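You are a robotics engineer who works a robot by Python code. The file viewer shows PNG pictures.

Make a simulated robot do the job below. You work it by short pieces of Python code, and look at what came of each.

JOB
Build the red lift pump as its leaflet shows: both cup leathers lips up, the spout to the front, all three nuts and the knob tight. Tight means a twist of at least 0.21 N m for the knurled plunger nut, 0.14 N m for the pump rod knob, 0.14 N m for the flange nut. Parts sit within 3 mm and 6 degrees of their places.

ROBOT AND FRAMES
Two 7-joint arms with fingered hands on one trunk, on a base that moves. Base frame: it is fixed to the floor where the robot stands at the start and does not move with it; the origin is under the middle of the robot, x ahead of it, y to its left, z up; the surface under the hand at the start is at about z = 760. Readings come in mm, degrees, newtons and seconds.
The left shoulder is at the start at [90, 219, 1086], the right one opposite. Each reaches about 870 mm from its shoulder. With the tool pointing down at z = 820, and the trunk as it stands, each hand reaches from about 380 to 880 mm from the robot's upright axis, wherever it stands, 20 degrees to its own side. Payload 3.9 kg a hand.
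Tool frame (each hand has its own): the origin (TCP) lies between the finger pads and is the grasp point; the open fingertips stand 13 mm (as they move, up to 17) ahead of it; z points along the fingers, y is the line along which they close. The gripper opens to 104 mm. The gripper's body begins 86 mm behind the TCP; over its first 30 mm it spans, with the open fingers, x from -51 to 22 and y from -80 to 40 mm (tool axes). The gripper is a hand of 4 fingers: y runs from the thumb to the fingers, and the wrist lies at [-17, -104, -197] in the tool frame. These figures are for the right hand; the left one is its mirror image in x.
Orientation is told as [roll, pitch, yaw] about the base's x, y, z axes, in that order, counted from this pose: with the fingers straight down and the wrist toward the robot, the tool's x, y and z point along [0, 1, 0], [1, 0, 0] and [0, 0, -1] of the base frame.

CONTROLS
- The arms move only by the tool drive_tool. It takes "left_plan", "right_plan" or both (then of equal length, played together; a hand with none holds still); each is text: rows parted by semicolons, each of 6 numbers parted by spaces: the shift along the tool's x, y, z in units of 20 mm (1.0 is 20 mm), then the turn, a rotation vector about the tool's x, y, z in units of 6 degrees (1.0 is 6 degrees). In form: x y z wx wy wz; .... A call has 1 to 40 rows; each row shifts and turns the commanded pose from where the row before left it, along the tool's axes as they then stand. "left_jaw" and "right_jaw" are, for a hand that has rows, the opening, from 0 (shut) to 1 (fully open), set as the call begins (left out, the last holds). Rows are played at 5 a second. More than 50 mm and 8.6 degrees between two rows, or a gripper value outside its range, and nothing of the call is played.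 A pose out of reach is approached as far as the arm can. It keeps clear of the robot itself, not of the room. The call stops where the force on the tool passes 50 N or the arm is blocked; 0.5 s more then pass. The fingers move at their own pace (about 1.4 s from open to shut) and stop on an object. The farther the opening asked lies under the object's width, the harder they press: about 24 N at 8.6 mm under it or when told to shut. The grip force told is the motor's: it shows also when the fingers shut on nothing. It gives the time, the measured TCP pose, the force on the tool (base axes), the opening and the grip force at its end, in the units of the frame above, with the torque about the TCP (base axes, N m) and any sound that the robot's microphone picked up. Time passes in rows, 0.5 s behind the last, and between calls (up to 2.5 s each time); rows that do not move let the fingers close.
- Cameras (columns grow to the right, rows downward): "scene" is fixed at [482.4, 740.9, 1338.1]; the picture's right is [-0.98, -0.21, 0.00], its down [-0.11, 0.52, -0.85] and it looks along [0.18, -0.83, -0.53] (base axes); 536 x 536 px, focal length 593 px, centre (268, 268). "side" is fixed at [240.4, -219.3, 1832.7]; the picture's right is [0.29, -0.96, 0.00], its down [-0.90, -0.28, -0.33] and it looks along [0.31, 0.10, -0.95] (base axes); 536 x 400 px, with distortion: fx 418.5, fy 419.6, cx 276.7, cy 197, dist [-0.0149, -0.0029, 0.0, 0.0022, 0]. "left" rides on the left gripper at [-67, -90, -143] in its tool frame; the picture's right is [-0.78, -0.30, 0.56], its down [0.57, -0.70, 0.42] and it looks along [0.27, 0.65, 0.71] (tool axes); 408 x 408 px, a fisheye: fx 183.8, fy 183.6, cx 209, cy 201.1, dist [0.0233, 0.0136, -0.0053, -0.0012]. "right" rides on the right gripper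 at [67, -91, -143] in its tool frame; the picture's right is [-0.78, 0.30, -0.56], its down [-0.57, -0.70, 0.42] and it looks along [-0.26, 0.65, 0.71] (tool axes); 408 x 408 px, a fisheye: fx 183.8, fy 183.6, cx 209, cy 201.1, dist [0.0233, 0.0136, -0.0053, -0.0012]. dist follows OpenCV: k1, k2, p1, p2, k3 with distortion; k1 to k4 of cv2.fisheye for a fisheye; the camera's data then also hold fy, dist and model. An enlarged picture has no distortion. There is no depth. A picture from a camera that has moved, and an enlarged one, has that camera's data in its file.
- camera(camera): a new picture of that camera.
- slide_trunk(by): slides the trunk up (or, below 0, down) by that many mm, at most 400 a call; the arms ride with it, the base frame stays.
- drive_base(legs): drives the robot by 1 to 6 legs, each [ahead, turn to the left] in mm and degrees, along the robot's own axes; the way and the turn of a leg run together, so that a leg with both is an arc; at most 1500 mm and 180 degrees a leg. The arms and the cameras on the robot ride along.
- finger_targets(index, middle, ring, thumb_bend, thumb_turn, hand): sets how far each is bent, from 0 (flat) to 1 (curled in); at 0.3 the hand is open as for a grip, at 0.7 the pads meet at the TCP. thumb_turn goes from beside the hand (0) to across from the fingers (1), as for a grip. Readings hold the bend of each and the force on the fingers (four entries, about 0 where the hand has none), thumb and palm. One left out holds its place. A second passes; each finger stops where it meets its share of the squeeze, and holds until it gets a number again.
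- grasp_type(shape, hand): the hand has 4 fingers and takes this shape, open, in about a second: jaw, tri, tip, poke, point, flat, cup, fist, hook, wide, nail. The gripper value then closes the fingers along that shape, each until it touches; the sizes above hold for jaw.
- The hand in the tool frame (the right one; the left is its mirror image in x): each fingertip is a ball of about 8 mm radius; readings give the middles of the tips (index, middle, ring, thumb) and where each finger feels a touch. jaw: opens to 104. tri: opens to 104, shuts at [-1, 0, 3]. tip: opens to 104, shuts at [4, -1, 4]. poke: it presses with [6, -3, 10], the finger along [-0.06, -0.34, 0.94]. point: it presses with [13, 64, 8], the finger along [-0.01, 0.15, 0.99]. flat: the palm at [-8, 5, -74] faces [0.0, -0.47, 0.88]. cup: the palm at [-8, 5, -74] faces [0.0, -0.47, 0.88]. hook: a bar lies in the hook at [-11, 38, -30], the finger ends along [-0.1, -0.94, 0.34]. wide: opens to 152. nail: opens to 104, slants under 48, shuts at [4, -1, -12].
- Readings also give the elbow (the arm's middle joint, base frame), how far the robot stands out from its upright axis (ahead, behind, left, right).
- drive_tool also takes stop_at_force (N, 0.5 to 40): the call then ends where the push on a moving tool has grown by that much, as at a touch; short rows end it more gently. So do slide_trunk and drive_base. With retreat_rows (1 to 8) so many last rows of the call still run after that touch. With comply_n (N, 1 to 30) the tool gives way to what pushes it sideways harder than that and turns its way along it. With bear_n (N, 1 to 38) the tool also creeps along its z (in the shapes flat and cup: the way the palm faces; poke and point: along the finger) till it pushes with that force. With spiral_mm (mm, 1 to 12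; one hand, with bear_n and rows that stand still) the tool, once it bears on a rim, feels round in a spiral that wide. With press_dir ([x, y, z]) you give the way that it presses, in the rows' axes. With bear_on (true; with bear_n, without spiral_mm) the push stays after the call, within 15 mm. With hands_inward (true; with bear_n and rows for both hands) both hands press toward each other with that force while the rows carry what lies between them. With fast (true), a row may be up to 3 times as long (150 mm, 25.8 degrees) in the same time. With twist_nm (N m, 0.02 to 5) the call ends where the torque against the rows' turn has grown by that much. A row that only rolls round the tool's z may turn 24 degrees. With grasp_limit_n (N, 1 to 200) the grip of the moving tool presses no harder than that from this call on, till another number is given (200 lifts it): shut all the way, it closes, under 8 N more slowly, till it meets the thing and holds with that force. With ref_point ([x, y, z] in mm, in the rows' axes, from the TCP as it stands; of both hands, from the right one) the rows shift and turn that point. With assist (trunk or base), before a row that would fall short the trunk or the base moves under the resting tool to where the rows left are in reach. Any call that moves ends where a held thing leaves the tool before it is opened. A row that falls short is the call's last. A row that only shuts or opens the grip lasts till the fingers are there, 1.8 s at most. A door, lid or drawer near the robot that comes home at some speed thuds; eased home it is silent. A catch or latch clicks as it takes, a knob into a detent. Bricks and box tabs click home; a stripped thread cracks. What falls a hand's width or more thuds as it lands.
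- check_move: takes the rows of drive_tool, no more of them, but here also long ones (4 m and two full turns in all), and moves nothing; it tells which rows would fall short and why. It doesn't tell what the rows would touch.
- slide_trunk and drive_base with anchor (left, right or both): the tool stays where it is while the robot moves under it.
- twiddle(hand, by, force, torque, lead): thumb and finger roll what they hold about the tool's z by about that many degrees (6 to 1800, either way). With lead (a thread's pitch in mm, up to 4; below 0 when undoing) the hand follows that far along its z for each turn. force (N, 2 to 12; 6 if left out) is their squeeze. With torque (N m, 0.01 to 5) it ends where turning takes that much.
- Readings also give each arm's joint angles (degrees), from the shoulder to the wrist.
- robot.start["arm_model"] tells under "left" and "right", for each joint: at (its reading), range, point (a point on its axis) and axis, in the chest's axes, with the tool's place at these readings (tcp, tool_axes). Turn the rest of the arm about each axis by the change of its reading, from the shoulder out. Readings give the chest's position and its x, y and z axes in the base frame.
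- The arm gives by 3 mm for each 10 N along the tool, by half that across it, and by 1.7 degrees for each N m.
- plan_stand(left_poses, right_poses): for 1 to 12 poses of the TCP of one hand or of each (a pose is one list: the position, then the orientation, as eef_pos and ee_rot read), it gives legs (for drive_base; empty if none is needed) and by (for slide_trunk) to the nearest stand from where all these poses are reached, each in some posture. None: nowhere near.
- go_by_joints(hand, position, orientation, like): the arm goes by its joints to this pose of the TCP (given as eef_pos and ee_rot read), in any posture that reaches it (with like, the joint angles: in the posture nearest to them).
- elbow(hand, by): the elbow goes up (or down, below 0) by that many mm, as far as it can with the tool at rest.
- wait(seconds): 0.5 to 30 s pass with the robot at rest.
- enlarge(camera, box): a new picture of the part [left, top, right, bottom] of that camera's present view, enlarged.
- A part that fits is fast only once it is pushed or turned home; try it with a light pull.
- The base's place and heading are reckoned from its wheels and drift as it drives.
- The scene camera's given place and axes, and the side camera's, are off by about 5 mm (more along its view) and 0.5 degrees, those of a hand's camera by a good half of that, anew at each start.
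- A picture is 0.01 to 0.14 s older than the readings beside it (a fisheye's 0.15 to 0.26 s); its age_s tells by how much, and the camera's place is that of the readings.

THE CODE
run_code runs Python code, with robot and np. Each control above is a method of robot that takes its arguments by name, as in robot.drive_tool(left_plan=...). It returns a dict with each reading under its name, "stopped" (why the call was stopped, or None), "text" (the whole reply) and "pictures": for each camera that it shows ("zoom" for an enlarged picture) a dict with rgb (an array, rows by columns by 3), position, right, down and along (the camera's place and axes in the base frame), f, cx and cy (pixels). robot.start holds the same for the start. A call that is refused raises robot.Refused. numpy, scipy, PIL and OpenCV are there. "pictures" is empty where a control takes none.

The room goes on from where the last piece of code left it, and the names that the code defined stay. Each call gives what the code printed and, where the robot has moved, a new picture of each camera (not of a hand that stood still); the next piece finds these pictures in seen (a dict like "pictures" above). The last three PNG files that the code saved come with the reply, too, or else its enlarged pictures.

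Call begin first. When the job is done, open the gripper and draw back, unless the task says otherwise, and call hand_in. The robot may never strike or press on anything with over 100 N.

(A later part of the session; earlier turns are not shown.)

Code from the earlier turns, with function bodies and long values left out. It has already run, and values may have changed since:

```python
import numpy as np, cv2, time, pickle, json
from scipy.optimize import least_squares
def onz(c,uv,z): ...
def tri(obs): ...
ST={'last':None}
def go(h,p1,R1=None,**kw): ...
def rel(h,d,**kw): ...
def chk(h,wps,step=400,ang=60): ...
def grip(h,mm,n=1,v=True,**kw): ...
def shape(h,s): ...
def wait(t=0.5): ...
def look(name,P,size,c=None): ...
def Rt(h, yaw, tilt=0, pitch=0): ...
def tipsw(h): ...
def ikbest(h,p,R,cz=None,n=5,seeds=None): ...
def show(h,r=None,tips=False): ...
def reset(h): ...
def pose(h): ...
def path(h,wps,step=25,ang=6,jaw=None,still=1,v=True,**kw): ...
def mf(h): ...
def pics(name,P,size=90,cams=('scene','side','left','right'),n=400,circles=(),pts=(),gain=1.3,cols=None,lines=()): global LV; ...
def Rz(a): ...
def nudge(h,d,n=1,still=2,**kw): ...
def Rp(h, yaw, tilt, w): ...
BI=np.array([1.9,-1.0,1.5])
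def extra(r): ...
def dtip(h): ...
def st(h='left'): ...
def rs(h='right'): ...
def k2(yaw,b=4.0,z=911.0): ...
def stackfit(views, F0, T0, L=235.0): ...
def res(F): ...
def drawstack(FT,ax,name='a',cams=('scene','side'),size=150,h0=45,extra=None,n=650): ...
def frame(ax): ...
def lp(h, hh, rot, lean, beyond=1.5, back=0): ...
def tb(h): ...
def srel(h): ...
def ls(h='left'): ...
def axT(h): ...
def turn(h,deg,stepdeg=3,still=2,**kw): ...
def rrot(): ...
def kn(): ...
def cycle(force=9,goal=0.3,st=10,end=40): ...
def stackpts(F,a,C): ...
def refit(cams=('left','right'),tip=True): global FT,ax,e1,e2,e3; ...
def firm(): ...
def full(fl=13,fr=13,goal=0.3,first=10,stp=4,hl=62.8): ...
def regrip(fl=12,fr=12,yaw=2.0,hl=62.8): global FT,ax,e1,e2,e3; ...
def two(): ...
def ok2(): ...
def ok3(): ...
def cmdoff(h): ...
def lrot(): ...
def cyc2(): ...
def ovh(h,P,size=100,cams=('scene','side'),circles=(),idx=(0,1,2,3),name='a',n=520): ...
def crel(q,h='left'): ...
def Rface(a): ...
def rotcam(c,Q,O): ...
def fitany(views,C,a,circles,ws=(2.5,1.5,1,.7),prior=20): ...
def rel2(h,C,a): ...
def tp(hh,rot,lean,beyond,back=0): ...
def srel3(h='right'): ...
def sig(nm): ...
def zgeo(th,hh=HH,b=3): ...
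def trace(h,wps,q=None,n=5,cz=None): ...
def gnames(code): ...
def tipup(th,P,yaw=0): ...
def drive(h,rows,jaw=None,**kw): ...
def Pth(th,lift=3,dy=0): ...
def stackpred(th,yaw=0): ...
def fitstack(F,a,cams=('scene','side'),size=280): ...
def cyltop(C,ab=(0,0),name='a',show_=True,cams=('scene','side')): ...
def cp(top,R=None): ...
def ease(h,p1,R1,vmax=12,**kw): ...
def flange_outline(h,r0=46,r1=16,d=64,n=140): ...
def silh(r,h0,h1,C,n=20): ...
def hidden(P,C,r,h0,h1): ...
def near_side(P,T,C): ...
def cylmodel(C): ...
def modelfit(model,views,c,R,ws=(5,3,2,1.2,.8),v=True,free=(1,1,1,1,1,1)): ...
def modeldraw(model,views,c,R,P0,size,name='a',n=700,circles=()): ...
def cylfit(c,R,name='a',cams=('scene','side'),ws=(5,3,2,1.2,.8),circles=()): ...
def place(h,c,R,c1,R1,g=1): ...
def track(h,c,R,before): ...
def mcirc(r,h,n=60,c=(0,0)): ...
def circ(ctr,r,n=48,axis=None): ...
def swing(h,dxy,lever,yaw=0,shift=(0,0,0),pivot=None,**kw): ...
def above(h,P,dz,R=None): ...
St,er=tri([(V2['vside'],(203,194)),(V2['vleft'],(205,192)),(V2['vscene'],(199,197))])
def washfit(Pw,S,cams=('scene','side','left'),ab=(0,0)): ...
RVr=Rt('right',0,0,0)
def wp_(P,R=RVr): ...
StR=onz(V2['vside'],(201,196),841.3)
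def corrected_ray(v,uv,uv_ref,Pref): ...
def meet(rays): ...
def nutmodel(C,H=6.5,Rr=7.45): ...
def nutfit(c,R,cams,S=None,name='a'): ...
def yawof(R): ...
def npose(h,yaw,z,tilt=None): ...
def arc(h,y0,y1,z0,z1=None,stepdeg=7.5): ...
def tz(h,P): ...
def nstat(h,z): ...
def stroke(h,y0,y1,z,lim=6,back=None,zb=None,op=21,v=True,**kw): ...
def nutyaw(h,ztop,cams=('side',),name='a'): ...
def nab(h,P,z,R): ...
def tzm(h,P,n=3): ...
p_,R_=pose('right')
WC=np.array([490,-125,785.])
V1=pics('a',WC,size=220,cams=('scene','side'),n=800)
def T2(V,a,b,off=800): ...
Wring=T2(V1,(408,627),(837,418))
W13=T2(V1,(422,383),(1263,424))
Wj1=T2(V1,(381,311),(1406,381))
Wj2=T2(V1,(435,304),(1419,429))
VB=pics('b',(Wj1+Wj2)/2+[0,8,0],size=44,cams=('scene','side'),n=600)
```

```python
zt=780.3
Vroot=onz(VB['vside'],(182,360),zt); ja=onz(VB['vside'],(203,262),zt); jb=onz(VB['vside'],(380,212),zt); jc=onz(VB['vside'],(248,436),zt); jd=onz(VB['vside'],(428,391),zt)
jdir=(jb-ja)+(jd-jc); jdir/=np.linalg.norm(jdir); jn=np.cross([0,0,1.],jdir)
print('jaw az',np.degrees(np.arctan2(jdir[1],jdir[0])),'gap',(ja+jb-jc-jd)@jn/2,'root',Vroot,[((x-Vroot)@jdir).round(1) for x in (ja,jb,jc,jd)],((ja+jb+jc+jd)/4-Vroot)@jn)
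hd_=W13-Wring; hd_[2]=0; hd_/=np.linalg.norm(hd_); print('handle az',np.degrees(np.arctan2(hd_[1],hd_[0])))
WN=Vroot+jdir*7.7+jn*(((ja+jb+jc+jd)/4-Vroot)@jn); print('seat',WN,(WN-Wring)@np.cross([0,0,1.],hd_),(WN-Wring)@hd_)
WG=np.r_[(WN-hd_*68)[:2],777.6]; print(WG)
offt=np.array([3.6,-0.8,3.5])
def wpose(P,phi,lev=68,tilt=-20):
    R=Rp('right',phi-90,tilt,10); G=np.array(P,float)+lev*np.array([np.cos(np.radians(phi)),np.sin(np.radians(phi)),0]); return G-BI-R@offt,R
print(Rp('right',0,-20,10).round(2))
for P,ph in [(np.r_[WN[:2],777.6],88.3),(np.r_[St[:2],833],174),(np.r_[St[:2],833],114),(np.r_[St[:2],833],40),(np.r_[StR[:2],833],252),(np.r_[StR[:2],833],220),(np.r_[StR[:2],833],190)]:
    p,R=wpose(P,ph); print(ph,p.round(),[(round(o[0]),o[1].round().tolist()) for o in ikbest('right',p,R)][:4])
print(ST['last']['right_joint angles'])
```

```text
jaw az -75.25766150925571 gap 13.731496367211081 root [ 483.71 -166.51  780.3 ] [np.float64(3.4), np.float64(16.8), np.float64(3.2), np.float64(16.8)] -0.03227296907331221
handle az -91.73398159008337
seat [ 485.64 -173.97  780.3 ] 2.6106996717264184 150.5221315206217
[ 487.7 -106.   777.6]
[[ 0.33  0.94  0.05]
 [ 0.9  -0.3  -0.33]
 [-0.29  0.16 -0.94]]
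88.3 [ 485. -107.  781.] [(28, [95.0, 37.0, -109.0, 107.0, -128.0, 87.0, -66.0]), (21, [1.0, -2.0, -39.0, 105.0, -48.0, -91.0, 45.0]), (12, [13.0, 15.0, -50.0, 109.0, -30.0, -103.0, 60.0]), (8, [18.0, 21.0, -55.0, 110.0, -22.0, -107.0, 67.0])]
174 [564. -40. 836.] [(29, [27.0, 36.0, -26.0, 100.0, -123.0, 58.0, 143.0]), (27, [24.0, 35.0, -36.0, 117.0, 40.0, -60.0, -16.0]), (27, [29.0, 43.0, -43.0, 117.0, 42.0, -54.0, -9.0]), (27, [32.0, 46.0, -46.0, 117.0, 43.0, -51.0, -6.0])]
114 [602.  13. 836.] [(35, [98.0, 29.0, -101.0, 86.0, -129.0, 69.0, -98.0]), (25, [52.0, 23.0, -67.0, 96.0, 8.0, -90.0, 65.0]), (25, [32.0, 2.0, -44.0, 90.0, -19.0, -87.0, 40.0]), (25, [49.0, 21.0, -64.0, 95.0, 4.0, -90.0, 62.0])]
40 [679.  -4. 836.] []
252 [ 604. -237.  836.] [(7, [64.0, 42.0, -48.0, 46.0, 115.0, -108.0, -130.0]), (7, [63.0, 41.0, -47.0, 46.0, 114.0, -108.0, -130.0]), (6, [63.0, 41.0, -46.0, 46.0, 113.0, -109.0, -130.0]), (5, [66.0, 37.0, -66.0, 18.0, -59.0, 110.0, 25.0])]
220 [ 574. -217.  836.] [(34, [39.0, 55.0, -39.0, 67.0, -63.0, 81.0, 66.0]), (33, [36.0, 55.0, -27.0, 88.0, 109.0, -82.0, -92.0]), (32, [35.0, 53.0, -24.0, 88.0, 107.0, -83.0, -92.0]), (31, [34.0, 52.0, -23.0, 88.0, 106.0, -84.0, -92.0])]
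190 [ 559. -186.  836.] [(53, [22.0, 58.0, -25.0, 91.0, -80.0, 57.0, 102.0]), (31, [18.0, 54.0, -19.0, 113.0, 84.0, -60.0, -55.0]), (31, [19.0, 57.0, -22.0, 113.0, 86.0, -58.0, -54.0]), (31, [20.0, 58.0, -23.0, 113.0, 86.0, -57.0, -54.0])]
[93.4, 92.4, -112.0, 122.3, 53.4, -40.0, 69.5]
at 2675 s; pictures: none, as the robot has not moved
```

```python
WT=-20
PW0=np.r_[WN[:2],777.6]; PR=np.r_[StR[:2],833.]; PL=np.r_[St[:2],833.]
WG=np.r_[(Wring+hd_*82)[:2],777.6]; RG=Rp('right',-1.73,WT,10); pG=WG-BI-RG@offt; print(WG,pG)
seq=[(np.array([540,-200,900.]),Rt('right',-10,-5,0)),(pG+[0,0,70],RG),(pG,RG),(pG+[0,0,70],RG),wpose(PR+[-60,0,15],140),wpose(PR+[-30,0,0],192),wpose(PR,192),wpose(PR,172),wpose(PR+[-30,0,0],172),wpose(PR+[-20,-20,0],232),wpose(PR,232),wpose(PR,195),wpose(PR+[-70,0,0],185),wpose(PL+[-70,0,0],174),wpose(PL,174),wpose(PL,135),wpose(PL,100),wpose(PL+[0,30,10],100),(pG+[0,0,70],RG)]
reset('right'); print(chk('right',seq)); trace('right',seq)
```

```text
[ 485.1 -105.4  777.6] [ 482.5  -106.7   780.58]
every row is in reach
right fingertips at the last pose, as now bent (base frame): [[504.0, -101.0, 862.0], [476.0, -101.0, 897.0], [465.0, -114.0, 909.0], [465.0, -96.0, 861.0]]
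[ 540. -200.  900.] [array([ 58.,  76., -68., 132.,  42., -79.,  84.]), np.float64(0.0), np.float64(12.0), array([ 238., -469., 1127.])]
[ 482. -107.  851.] [array([  89.,   48., -106.,  130.,   44., -100.,  121.]), np.float64(0.0), np.float64(14.0), array([ 352., -343., 1169.])]
[ 482. -107.  781.] [array([  71.,   44., -102.,  122.,   30., -103.,  118.]), np.float64(0.0), np.float64(12.0), array([ 343., -348., 1081.])]
[ 482. -107.  851.] [array([  90.,   48., -107.,  130.,   45., -100.,  122.]), np.float64(0.0), np.float64(14.0), array([ 352., -341., 1174.])]
[ 513. -132.  851.] [array([ 39.,  72., -67., 135.,  13., -59.,  55.]), np.float64(0.0), np.float64(9.0), array([ 212., -473., 1062.])]
[ 530. -188.  836.] [array([ 40.,  82., -52., 119., 108., -34., -60.]), np.float64(0.0), np.float64(25.0), array([ 187., -493., 1112.])]
[ 560. -188.  836.] [array([ 22.,  60., -24., 112.,  90., -56., -57.]), np.float64(0.0), np.float64(32.0), array([ 183., -461.,  997.])]
[ 559. -166.  836.] [array([ 17.,  58., -29., 122.,  59., -49., -22.]), np.float64(0.0), np.float64(22.0), array([ 167., -456.,  980.])]
[ 529. -166.  836.] [array([ 12.,  61., -27., 127.,  56., -48., -19.]), np.float64(0.0), np.float64(17.0), array([ 144., -467.,  984.])]
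[ 564. -246.  836.] [array([  42.,   56.,  -32.,   80.,  115.,  -91., -106.]), np.float64(0.0), np.float64(24.0), array([ 257., -432., 1031.])]
[ 584. -226.  836.] [array([  46.,   53.,  -35.,   75.,  115.,  -91., -106.]), np.float64(0.0), np.float64(24.0), array([ 278., -415., 1033.])]
[ 561. -192.  836.] [array([ 21.,  57., -21., 110.,  91., -61., -62.]), np.float64(0.0), np.float64(34.0), array([ 185., -453.,  986.])]
[ 489. -180.  836.] [array([  4.,  63., -16., 130.,  76., -52., -42.]), np.float64(0.0), np.float64(14.0), array([ 113., -476.,  989.])]
[494. -40. 836.] [array([ 18.,  43., -41., 130.,  33., -59.,  -7.]), np.float64(0.0), np.float64(14.0), array([ 178., -400.,  921.])]
[564. -40. 836.] [array([ 30.,  44., -45., 117.,  42., -53.,  -8.]), np.float64(0.0), np.float64(27.0), array([ 233., -397.,  953.])]
[582.  -1. 836.] [array([ 38.,  28., -57., 108.,   5., -76.,  41.]), np.float64(0.0), np.float64(36.0), array([ 273., -317.,  932.])]
[617.  18. 836.] [array([ 52.,  13., -63.,  83.,   3., -97.,  70.]), np.float64(0.0), np.float64(18.0), array([ 321., -223.,  963.])]
[617.  48. 846.] [array([ 77.,  19., -87.,  85.,  34., -93.,  91.]), np.float64(0.0), np.float64(22.0), array([ 373., -218., 1076.])]
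[ 482. -107.  851.] [array([  90.,   48., -107.,  130.,   45.,  -99.,  122.]), np.float64(0.0), np.float64(14.0), array([ 353., -340., 1176.])]
at 2675 s; pictures: scene, side
```

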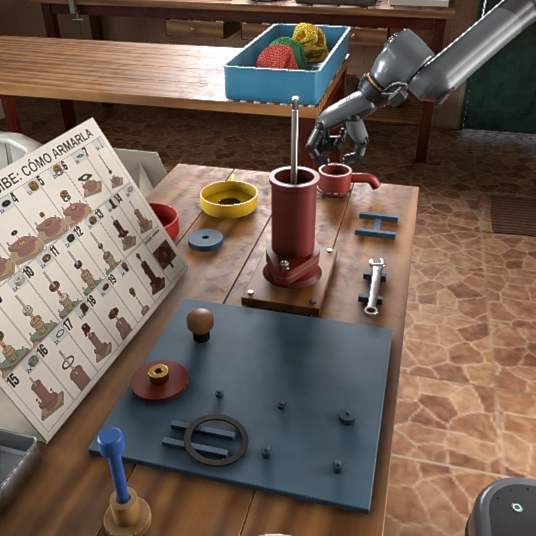

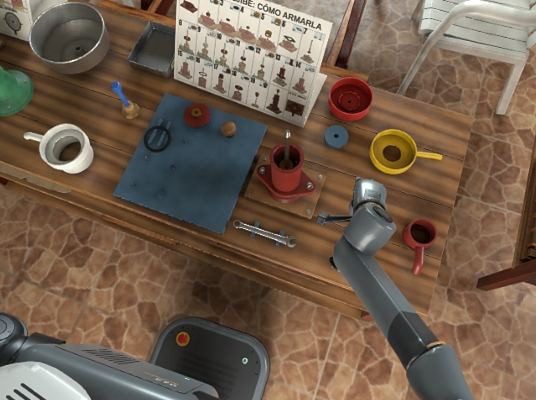

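```python
shape('right','tip'); grip('right',26,n=2,grasp_limit_n=9)
WG=np.r_[(Wring+hd_*80)[:2],777.4]; pG=WG-BI-RG@offt
path('right',[seq[0],(pG+[0,0,70],RG),(pG+[0,0,25],RG)],step=20,still=3)
go('right',pG+[0,0,8],RG,step=6,stop_at_force=3,still=3); print(pose('right')[0]-pG)
nudge('right',pG-pose('right')[0],n=3,still=3,stop_at_force=3); print(pose('right')[0]-pG); print((tipsw('right')[[0,3]]+BI-WG).round(1))
ovh('right',WG,size=100,cams=('scene','side','right'),idx=(0,3))
```

```text
r t=2678.0 p=[579.1, -299.2, 900.8] rpy=[-0.2, 0.1, 0.2] F=[0.9, 0.2, 0.0] T=[0.02, -0.01, -0.02] w=25.3 g=0.0 ff=[0.0, 0.1, 0.1, 0.1, 0.0, 0.1] j4:22
   tips=[[8.3, 19.5, 4.1], [-11.1, -3.2, -44.3], [-30.5, -6.4, -54.8], [0.2, -22.2, 2.7]] bend=[0.6, 0.93, 0.95, 0.6, 1.0]
r t=2681.8 p=[483.5, -104.0, 805.9] rpy=[-17.0, -8.6, -19.2] F=[0.2, -0.2, -0.1] T=[-0.02, 0.0, 0.0] w=25.1 g=0.1 ff=[0.0, 0.0, 0.1, 0.0, 0.1, 0.0] j4:19
r t=2683.2 p=[483.1, -103.8, 787.7] rpy=[-17.0, -8.6, -19.2] F=[0.0, -0.3, 0.8] T=[0.02, -0.05, 0.0] w=25.1 g=0.0 ff=[0.1, 0.0, 0.0, 0.0, 0.0, 0.1] j4:20
[0.22 0.37 7.72]
[ 0.34 -0.63 -0.24]
[[ 21.   -3.2   0.9]
 [-20.9   3.6  -1.7]]
at 2685 s; pictures: scene, right, side, a.png
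```

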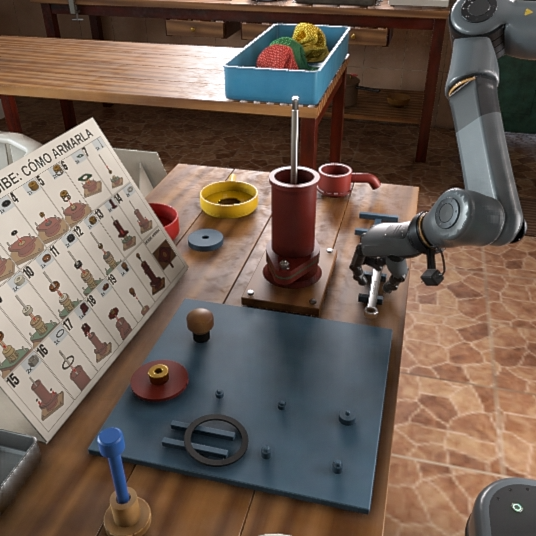

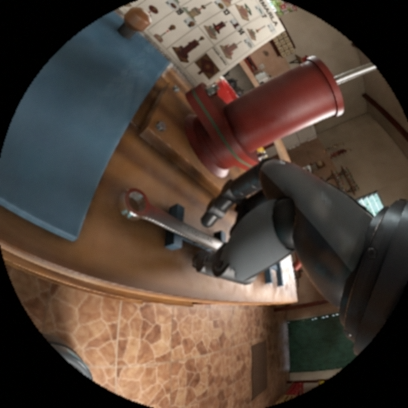

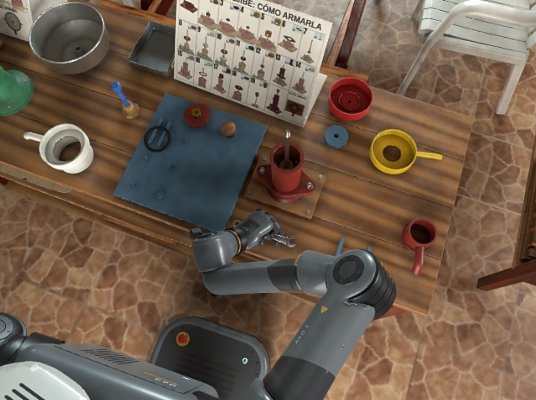

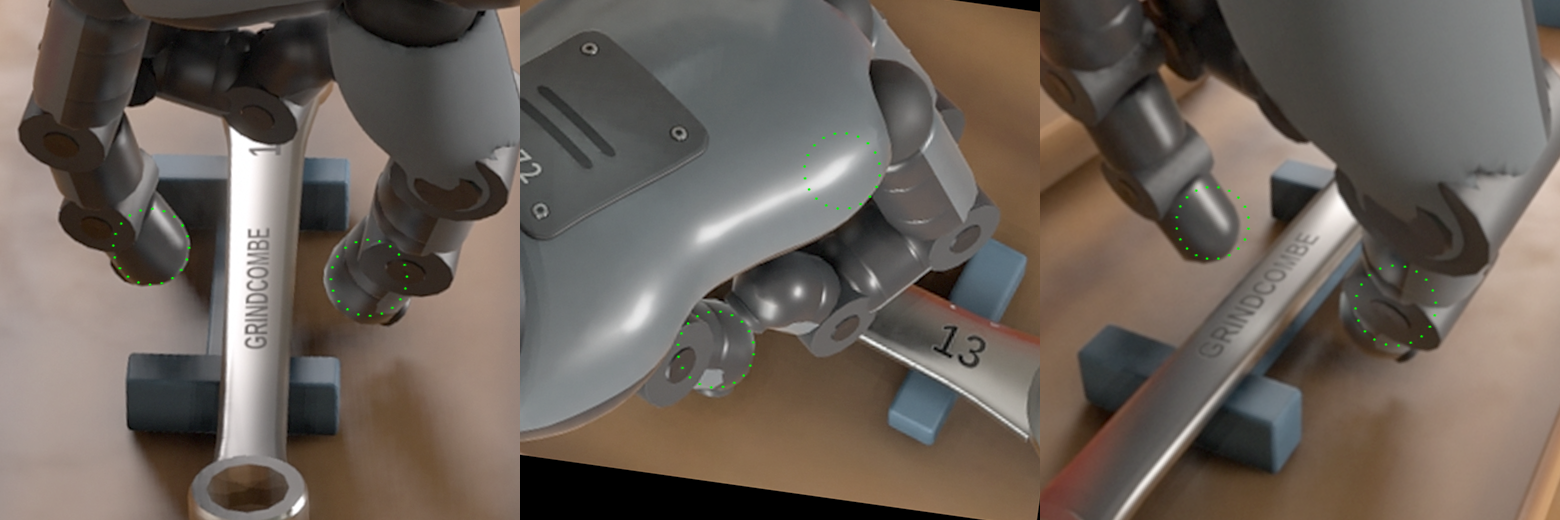

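```python
grip('right',0,n=8,grasp_limit_n=8); print(ST['last'].get('right_touch'),(tipsw('right')[[0,3]]+BI-WG).round(1).tolist())
reset('right'); bfW=pose('right')
rel('right',(0,0,30),step=4,still=4); show('right',tips=True); print(mf('right'))
V1=pics('a',WG+[0,0,30],size=200,cams=('scene','side'),n=750)
```

```text
r t=2687.2 p=[483.7, -106.4, 779.6] rpy=[-17.0, -8.6, -19.2] F=[0.6, -0.1, 0.7] T=[0.02, -0.01, 0.01] w=6.4 g=8.1 ff=[7.6, 0.0, 0.0, 0.1, 7.7, 0.0] j6:21
   tips=[[8.6, 10.2, 4.9], [-10.6, -2.3, -57.9], [-30.5, -4.2, -64.8], [-0.3, -12.7, 3.3]] bend=[0.67, 1.0, 1.0, 0.66, 1.0]
[[5.1, 5.7, 3.7], None, None, [1.6, -7.8, 2.5]] [[12.4, -0.2, -1.3], [-12.2, -0.1, -0.7]]
r t=2689.7 p=[484.6, -106.5, 809.4] rpy=[-17.3, -9.2, -19.3] F=[-0.5, -0.4, -0.9] T=[0.05, 0.0, 0.02] w=6.4 g=7.8 ff=[7.7, 0.0, 0.1, 0.0, 7.6, 0.0] j4:17
r t=2689.7 p=[484.6, -106.5, 809.4] rpy=[-17.3, -9.2, -19.3] F=[-0.5, -0.4, -0.9] T=[0.05, 0.0, 0.02] w=6.4 g=7.8 ff=[7.7, 0.0, 0.1, 0.0, 7.6, 0.0] j4:17
   tips=[[8.6, 10.2, 4.9], [-10.6, -2.3, -57.9], [-30.5, -4.2, -64.8], [-0.3, -12.7, 3.3]] bend=[0.67, 1.0, 1.0, 0.66, 1.0]
[-0.17, -0.05, -0.54]
at 2690 s; pictures: scene, right, side, a.png
```

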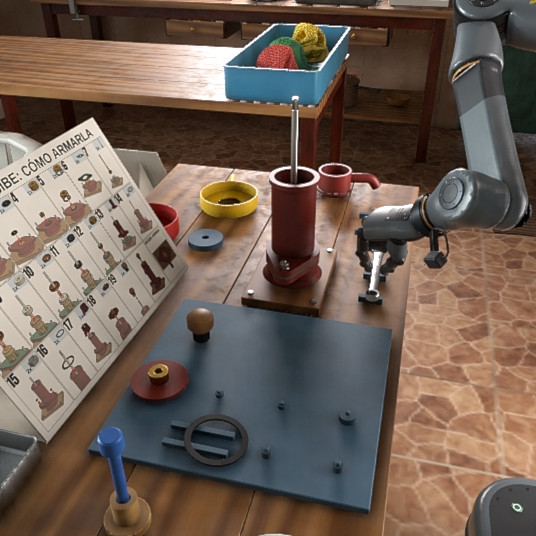

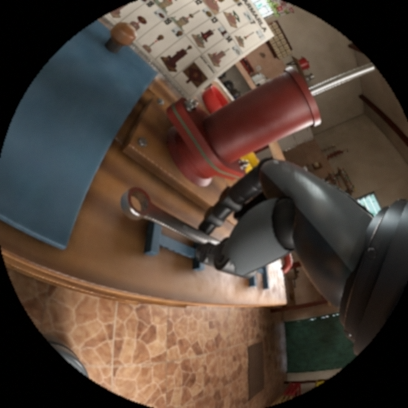

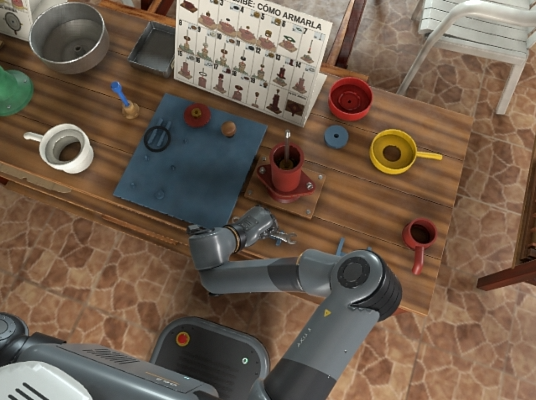

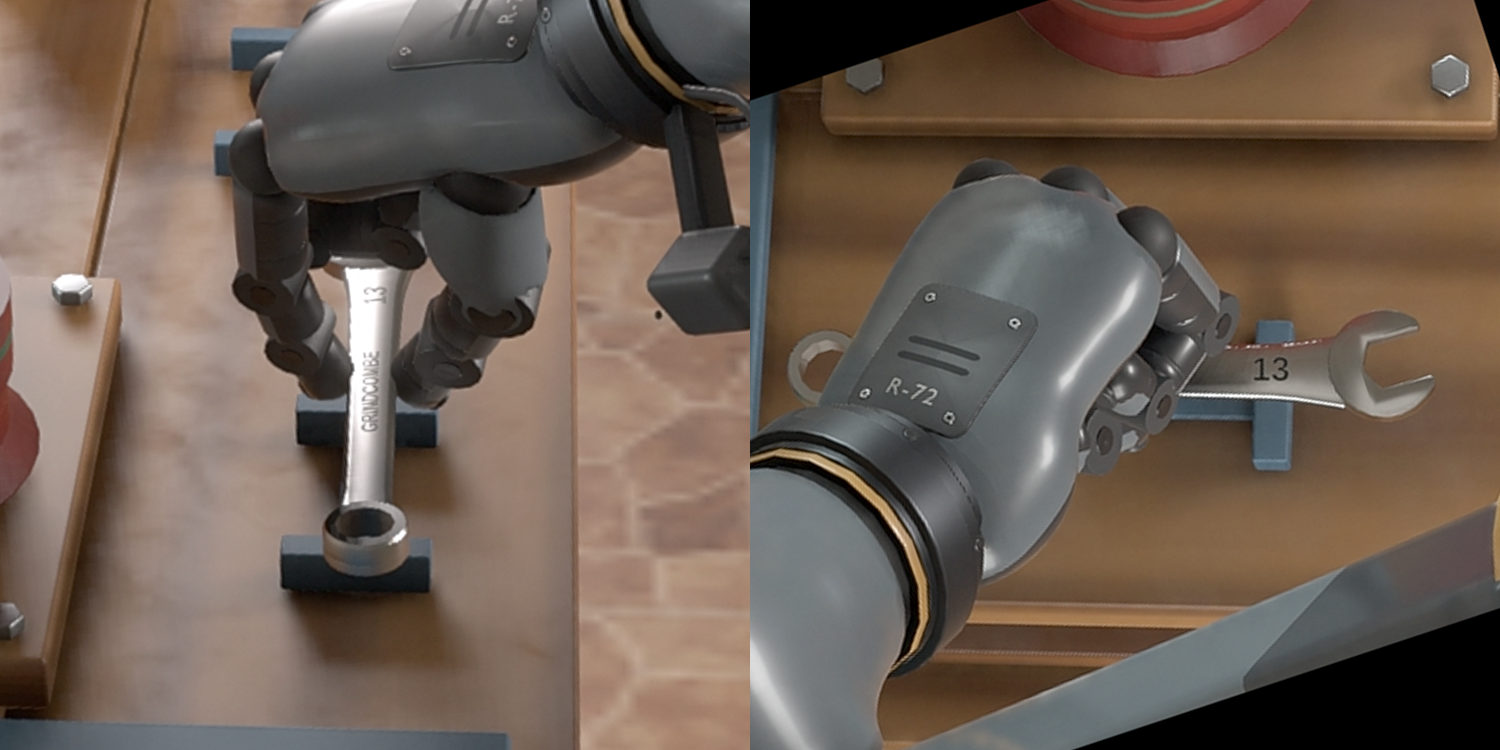

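```python
RWr=np.array([jdir,jn,[0,0,1.]]).T
tw=lambda P: (np.array(P)-WN)@RWr
ho=np.array([tw(onz(VB['vside'],uv,779.3)) for uv in [(55,330),(100,218),(180,165),(265,148),(340,168),(432,430),(382,490),(300,532),(220,538),(130,499),(70,412)]])
s_=least_squares(lambda x:np.linalg.norm(ho[:,:2]-x[:2],axis=1)-x[2],[0,0,14]); print(s_.x,s_.fun.round(1)); HC=s_.x
ringL=tw(Wring); hL=hd_@RWr; nL=np.cross([0,0,1.],hL)
def seg(a,b,n):
    a=np.array(a,float); b=np.array(b,float); return a+(b-a)*np.linspace(.08,.92,n)[:,None],np.tile((b-a)/np.linalg.norm(b-a),(n,1))
def wrmodel(C):
    L=[seg((-4.3,6.87,-.2),(9,6.87,-.2),12),seg((-4.3,-6.87,-.2),(9,-6.87,-.2),12),seg((-7.7,0,-.2),(-4.3,6.87,-.2),6),seg((-7.7,0,-.2),(-4.3,-6.87,-.2),6)]
    P,T=mcirc(HC[2],-1,70,HC[:2]); k=(np.abs(P[:,1])>7.5)|(P[:,0]<0); L.append((P[k],T[k]))
    L+=[mcirc(7.15,ringL[2],30,ringL[:2]),mcirc(10.2,ringL[2],36,ringL[:2])]
    for sg in (1,-1): L.append(seg(ringL*[1,1,0]+hL*25+sg*nL*6.1+[0,0,-1.8],ringL*[1,1,0]+hL*112+sg*nL*6.4+[0,0,-1.8],24))
    return np.vstack([l[0] for l in L]),np.vstack([l[1] for l in L])
def wrfit(c,R,cams=('scene','side'),ws=(4,2.5,1.5,1,.6),size=60,name='a',circles=(),whole=True):
    M=c+R@(ringL/2); Vs=[look(k,M,200) for k in cams]+[look(k,c,60) for k in cams]
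    c,R=modelfit(wrmodel,Vs,c,R,ws); n=len(cams)
    if whole: modeldraw(wrmodel,Vs[:n],c,R,M,190,name='b',n=650)
    modeldraw(wrmodel,Vs[n:],c,R,c,size,name=name,n=520,circles=circles); return c,R
cw,Rw=wrfit(*track('right',WN,RWr,bfW))
```

```text
[-2.29  0.11 14.64] [ 0.   0.2 -0.1  0.1 -0.1  0.  -0.1 -0.   0.2  0.1 -0.2]
fit c [ 487.01 -174.17  808.57] tilt(dx,dy deg) [ 2.39 -1.56] yaw -74.69 n 546 med 0.13
at 2690 s; pictures: b.png, a.png
```

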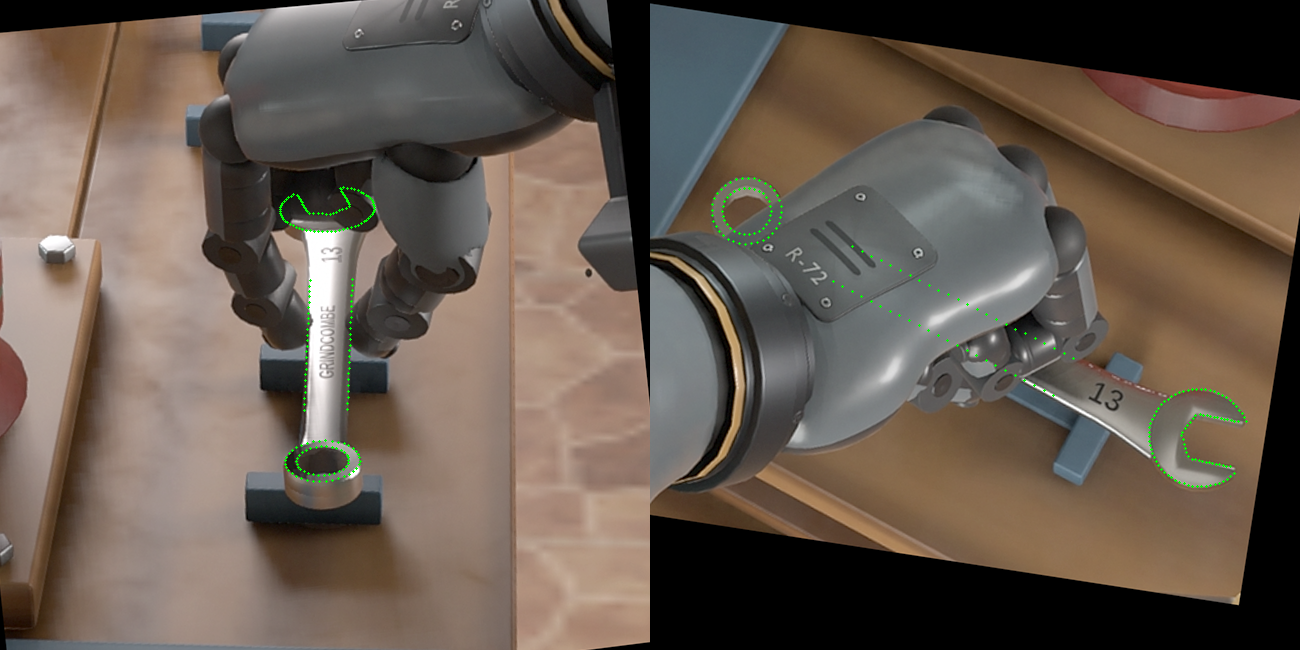

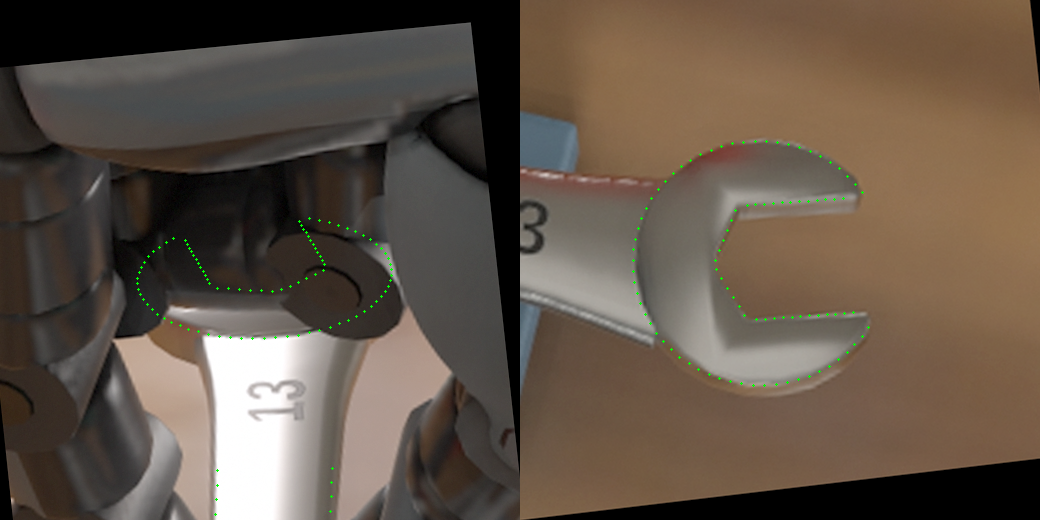

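```python
def wtgt(S,az,back,z=836.5):
    d=np.array([np.cos(np.radians(az)),np.sin(np.radians(az))]); return np.r_[S[:2]-d*back,z],Rz(az)
def wplace(*t): return place('right',cw,Rw,*wtgt(*t))
bf=pose('right')
w_=[(bf[0]+[0,0,45],bf[1]),wplace(np.array([575,-190.]),-25,0,856),wplace(StR,27.1,45,850),wplace(StR,27.1,22)]
t_=chk('right',w_); print(t_); assert 'every row' in t_
path('right',w_[:3],step=15,ang=5,v=False); go('right',*w_[3],step=6,still=4,stop_at_force=2)
cw,Rw=track('right',cw,Rw,bf); print(cw)
V1=pics('a',np.r_[StR[:2]-[25,8],836],size=150,cams=('scene','side','right'),n=520,pts=[cw])
```

```text
every row is in reach
right fingertips at the last pose, as now bent (base frame): [[535.0, -190.0, 831.0], [530.0, -214.0, 893.0], [546.0, -221.0, 904.0], [539.0, -214.0, 831.0]]
r t=2697.0 p=[540.1, -199.9, 836.0] rpy=[-18.1, -11.6, 82.7] F=[0.3, 0.5, -0.1] T=[0.01, 0.0, 0.03] w=7.7 g=8.4 ff=[8.4, 0.0, 0.0, 0.0, 8.3, 0.0] j4:40
[ 606.06 -184.41  836.83]
at 2697 s; pictures: scene, right, side, a.png
```

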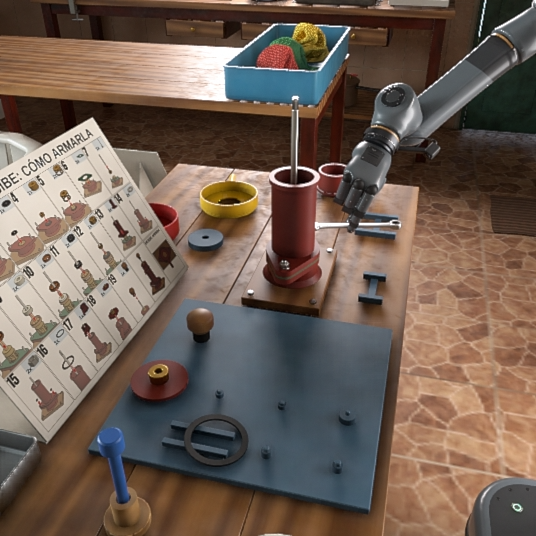

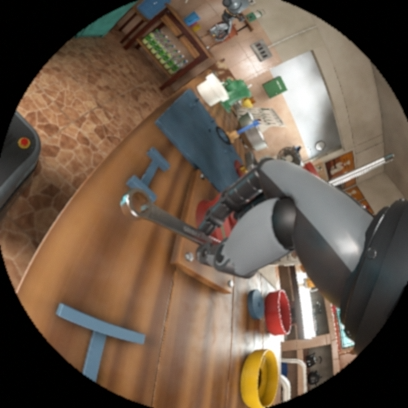

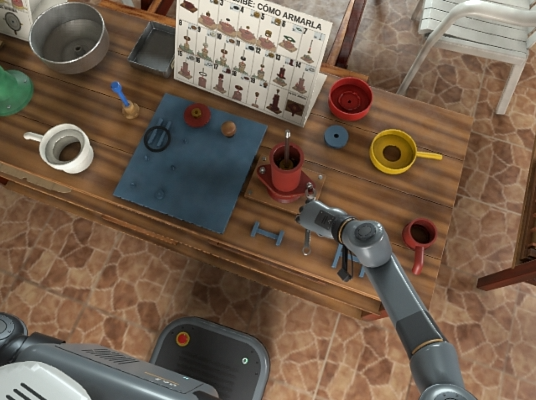

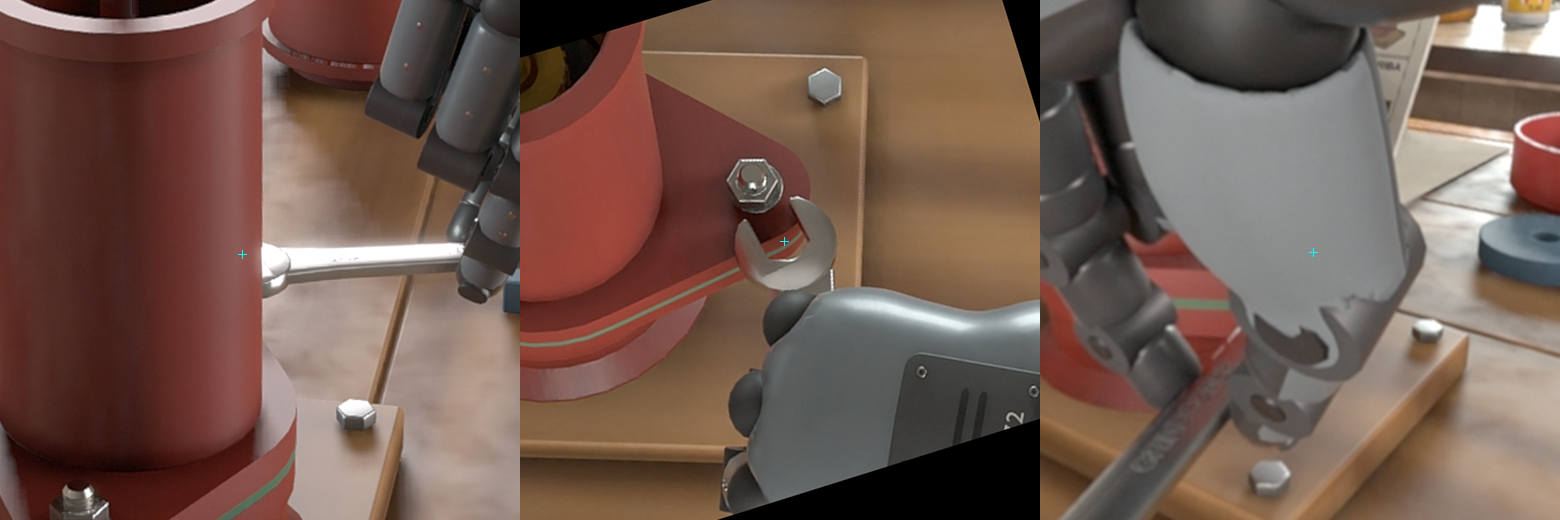

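```python
def wrel(S,az):
    d=Rz(az).T@(cw-np.r_[S[:2],0]); print('rel along,lat,z',d.round(2),'yaw err',round((yawof(Rw)-az+180)%360-180,2)); return d
cw,Rw=wrfit(cw,Rw); wrel(StR,27.1)
```

```text
fit c [ 608.7  -183.7   835.41] tilt(dx,dy deg) [ 1.15 -2.98] yaw 27.49 n 398 med 0.11
rel along,lat,z [-19.15   0.13 835.41] yaw err 0.39
at 2697 s; pictures: b.png, a.png
```

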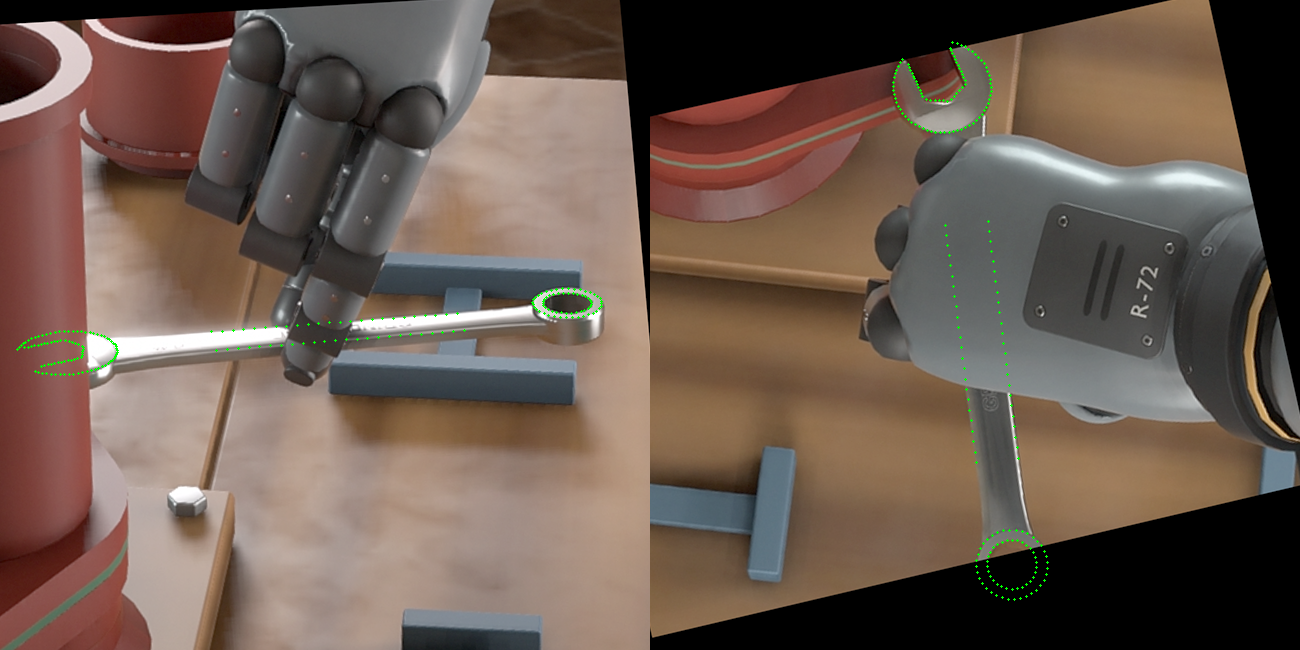

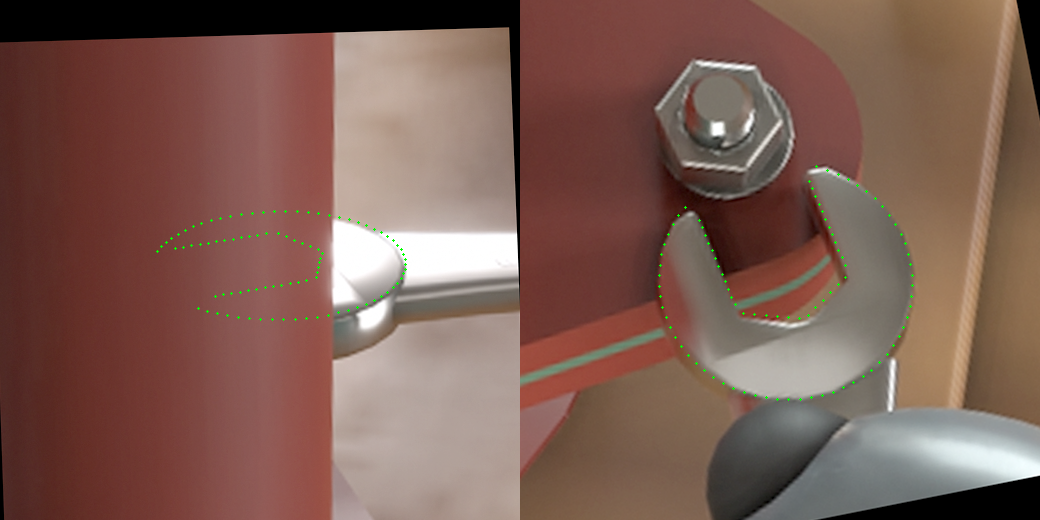

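```python
cw=cw-[0,0,.7]
bf=pose('right'); pn,Rn=wplace(StR,27.1,14.5,836.6)
path('right',[(pn,Rn)],step=2,ang=1.5,still=4,stop_at_force=2)
cw,Rw=wrfit(*track('right',cw,Rw,bf),whole=False,size=44); wrel(StR,27.1)
```

```text
r t=2698.7 p=[543.9, -198.3, 837.0] rpy=[-19.2, -8.7, 82.5] F=[-0.3, -0.6, -0.9] T=[0.01, -0.01, 0.03] w=5.4 g=8.3 ff=[8.0, 0.1, 0.0, 0.0, 7.8, 0.0] j4:40
fit c [ 612.73 -182.79  837.  ] tilt(dx,dy deg) [-0.03  1.9 ] yaw 25.73 n 382 med 0.1
rel along,lat,z [-15.15  -0.9  837.  ] yaw err -1.37
at 2699 s; pictures: scene, right, side, a.png
```

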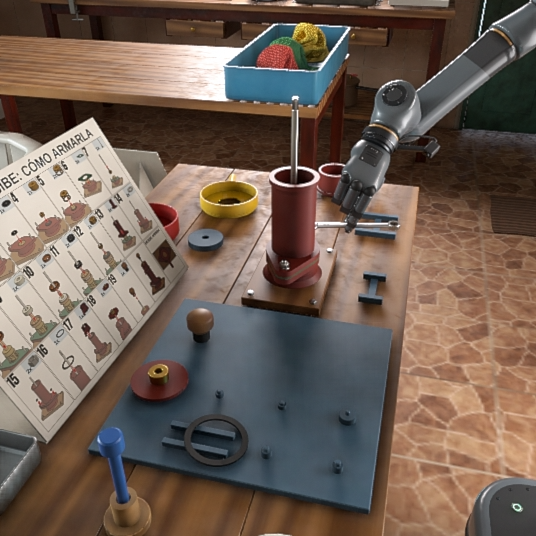

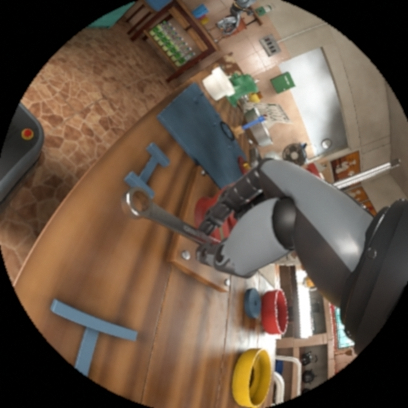

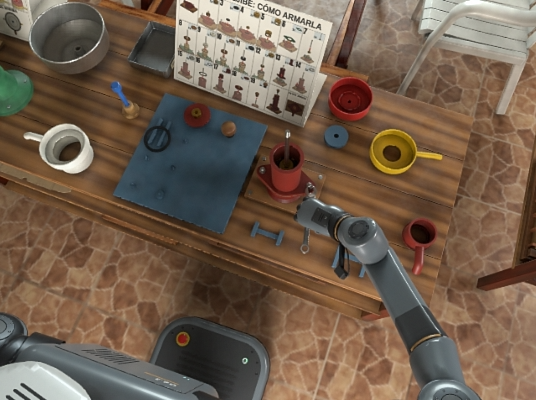

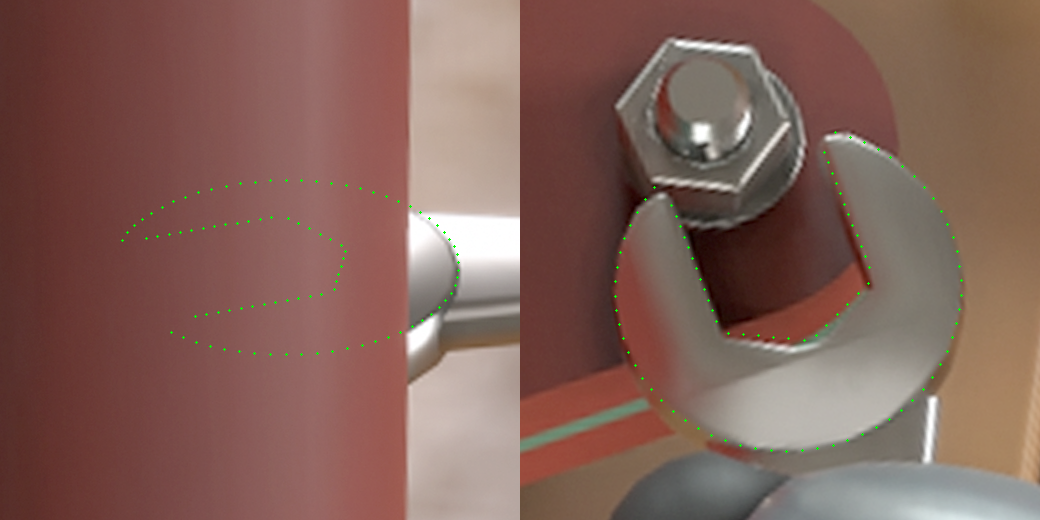

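```python
def hextop(C):
    Vx=np.array([[7.35*np.cos(a),7.35*np.sin(a),0] for a in np.radians(np.arange(0,361,60))]); L=[seg(Vx[i],Vx[i+1],12) for i in range(6)]
    return np.vstack([l[0] for l in L]),np.vstack([l[1] for l in L])
def hexfit(S,az,z=835.9,cams=('side',),name='b'):
    c=np.r_[S[:2],z]; Vs=[look(k,c,50) for k in cams]
    c,R=modelfit(hextop,Vs,c,Rz(az),ws=(1.2,.8,.6,.5),free=(1,1,0,0,0,1)); modeldraw(hextop,Vs,c,R,c,26,name=name,n=500); return c,yawof(R)
cR,azR=hexfit(StR,31); wrel(cR,azR)
```

```text
fit c [ 625.57 -174.95  835.9 ] tilt(dx,dy deg) [0. 0.] yaw 30.01 n 72 med 0.2
rel along,lat,z [-15.04  -0.37 837.  ] yaw err -4.28
at 2699 s; pictures: b.png
```

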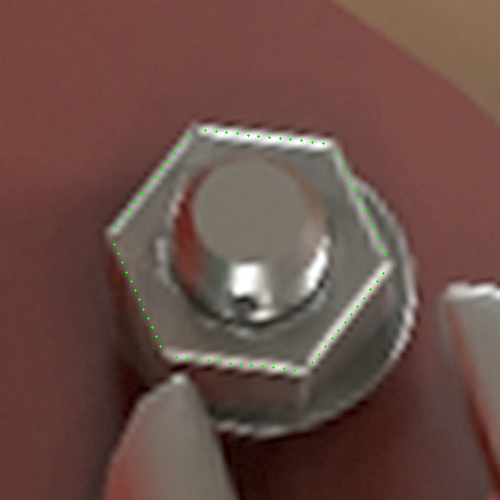

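```python
Rw=Rz(yawof(Rw)); bf=pose('right'); pn,Rn=wplace(cR,azR,14,836.3)
path('right',[(pn,Rn)],step=2,ang=1.5,still=4,stop_at_force=2)
cw,Rw=wrfit(*track('right',cw,Rw,bf),whole=False,size=44); d_=wrel(cR,azR)
```

```text
r t=2700.6 p=[547.2, -203.2, 836.2] rpy=[-19.2, -8.6, 87.0] F=[-0.3, -1.0, -0.7] T=[0.04, 0.03, 0.05] w=7.9 g=8.5 ff=[8.8, 0.0, 0.0, 0.1, 8.7, 0.1] j4:43
fit c [ 613.55 -183.14  836.57] tilt(dx,dy deg) [0.34 1.65] yaw 30.06 n 369 med 0.1
rel along,lat,z [-14.51  -1.08 836.57] yaw err 0.05
at 2701 s; pictures: scene, right, side, a.png
```

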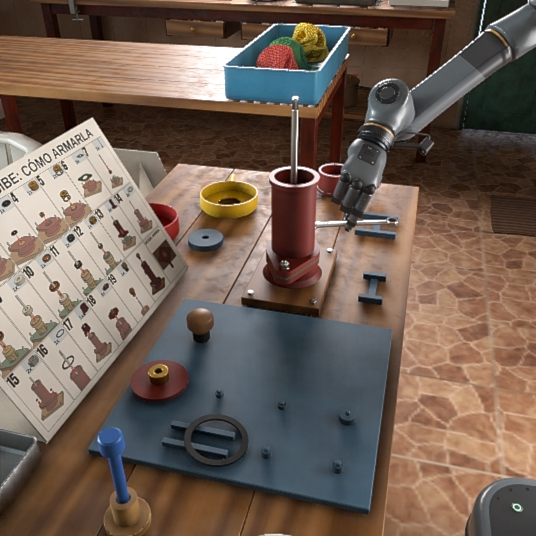

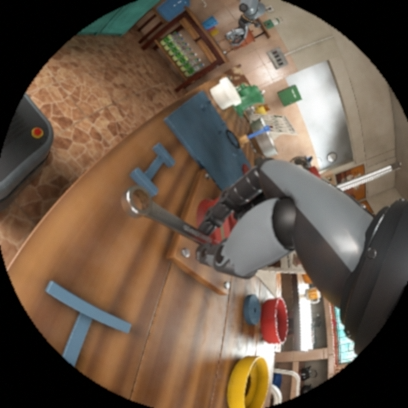

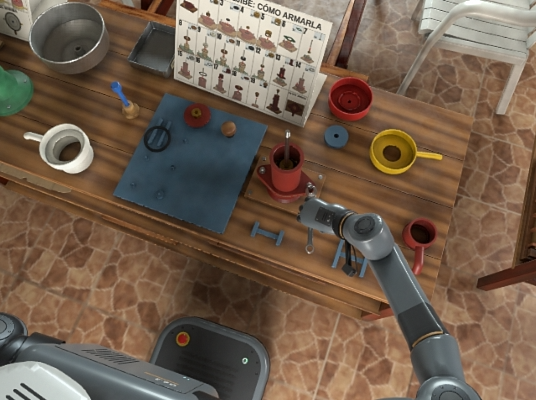

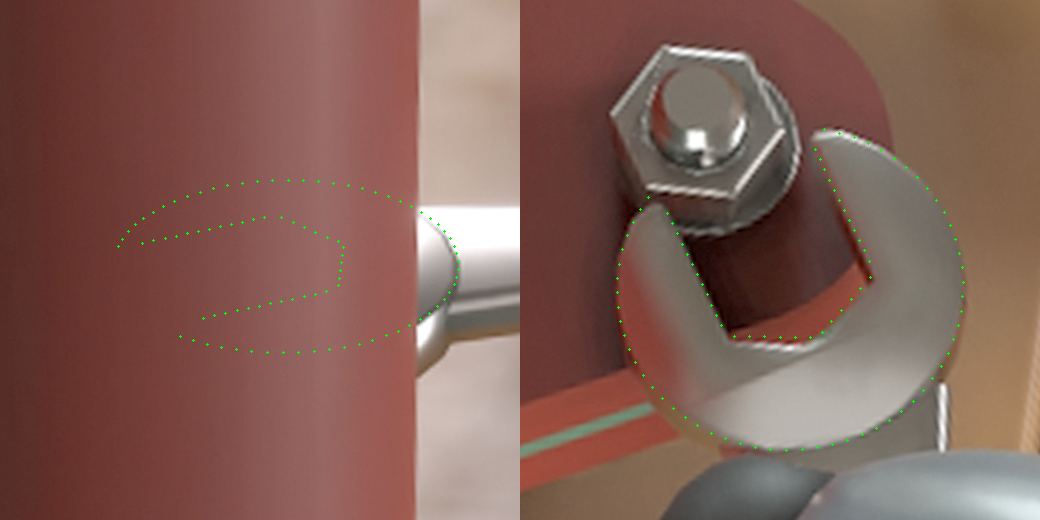

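```python
def wslide(az,al,la=0,dz=0,n=None,**kw):
    d=Rz(az)@np.array([al,la,dz]); return nudge('right',d,n=n or max(1,int(abs(al)/1.0)),**kw)
bf=pose('right')
wslide(azR,.5,1.1,still=3)
r=wslide(azR,13,0,still=3,stop_at_force=3); show('right'); wait(.5); print(mf('right'))
cw,Rw=wrfit(*track('right',cw,Rw,bf),whole=False,size=44); d_=wrel(cR,azR)
```

```text
>> stopped in row 4 (right hand): the force on the tool changed by as much as was asked; the commanded pose now lies on the row's line, as far along as the tool got
r t=2702.8 p=[547.2, -201.2, 836.2] rpy=[-19.2, -8.6, 87.0] F=[-0.1, -0.2, -1.3] T=[0.01, -0.01, 0.01] w=7.9 g=8.0 ff=[8.6, 0.0, 0.0, 0.1, 8.6, 0.0] j4:44 STOP=stopped in row 4 (right hand): the force on the tool changed by as much as was asked; the commanded pose now lies on the row's line, as far along as the tool got
[-0.2, -0.06, -0.86]
fit c [ 614.54 -181.32  835.99] tilt(dx,dy deg) [0.11 1.24] yaw 30.0 n 366 med 0.09
rel along,lat,z [-12.74   0.   835.99] yaw err -0.01
at 2703 s; pictures: scene, side, a.png
```

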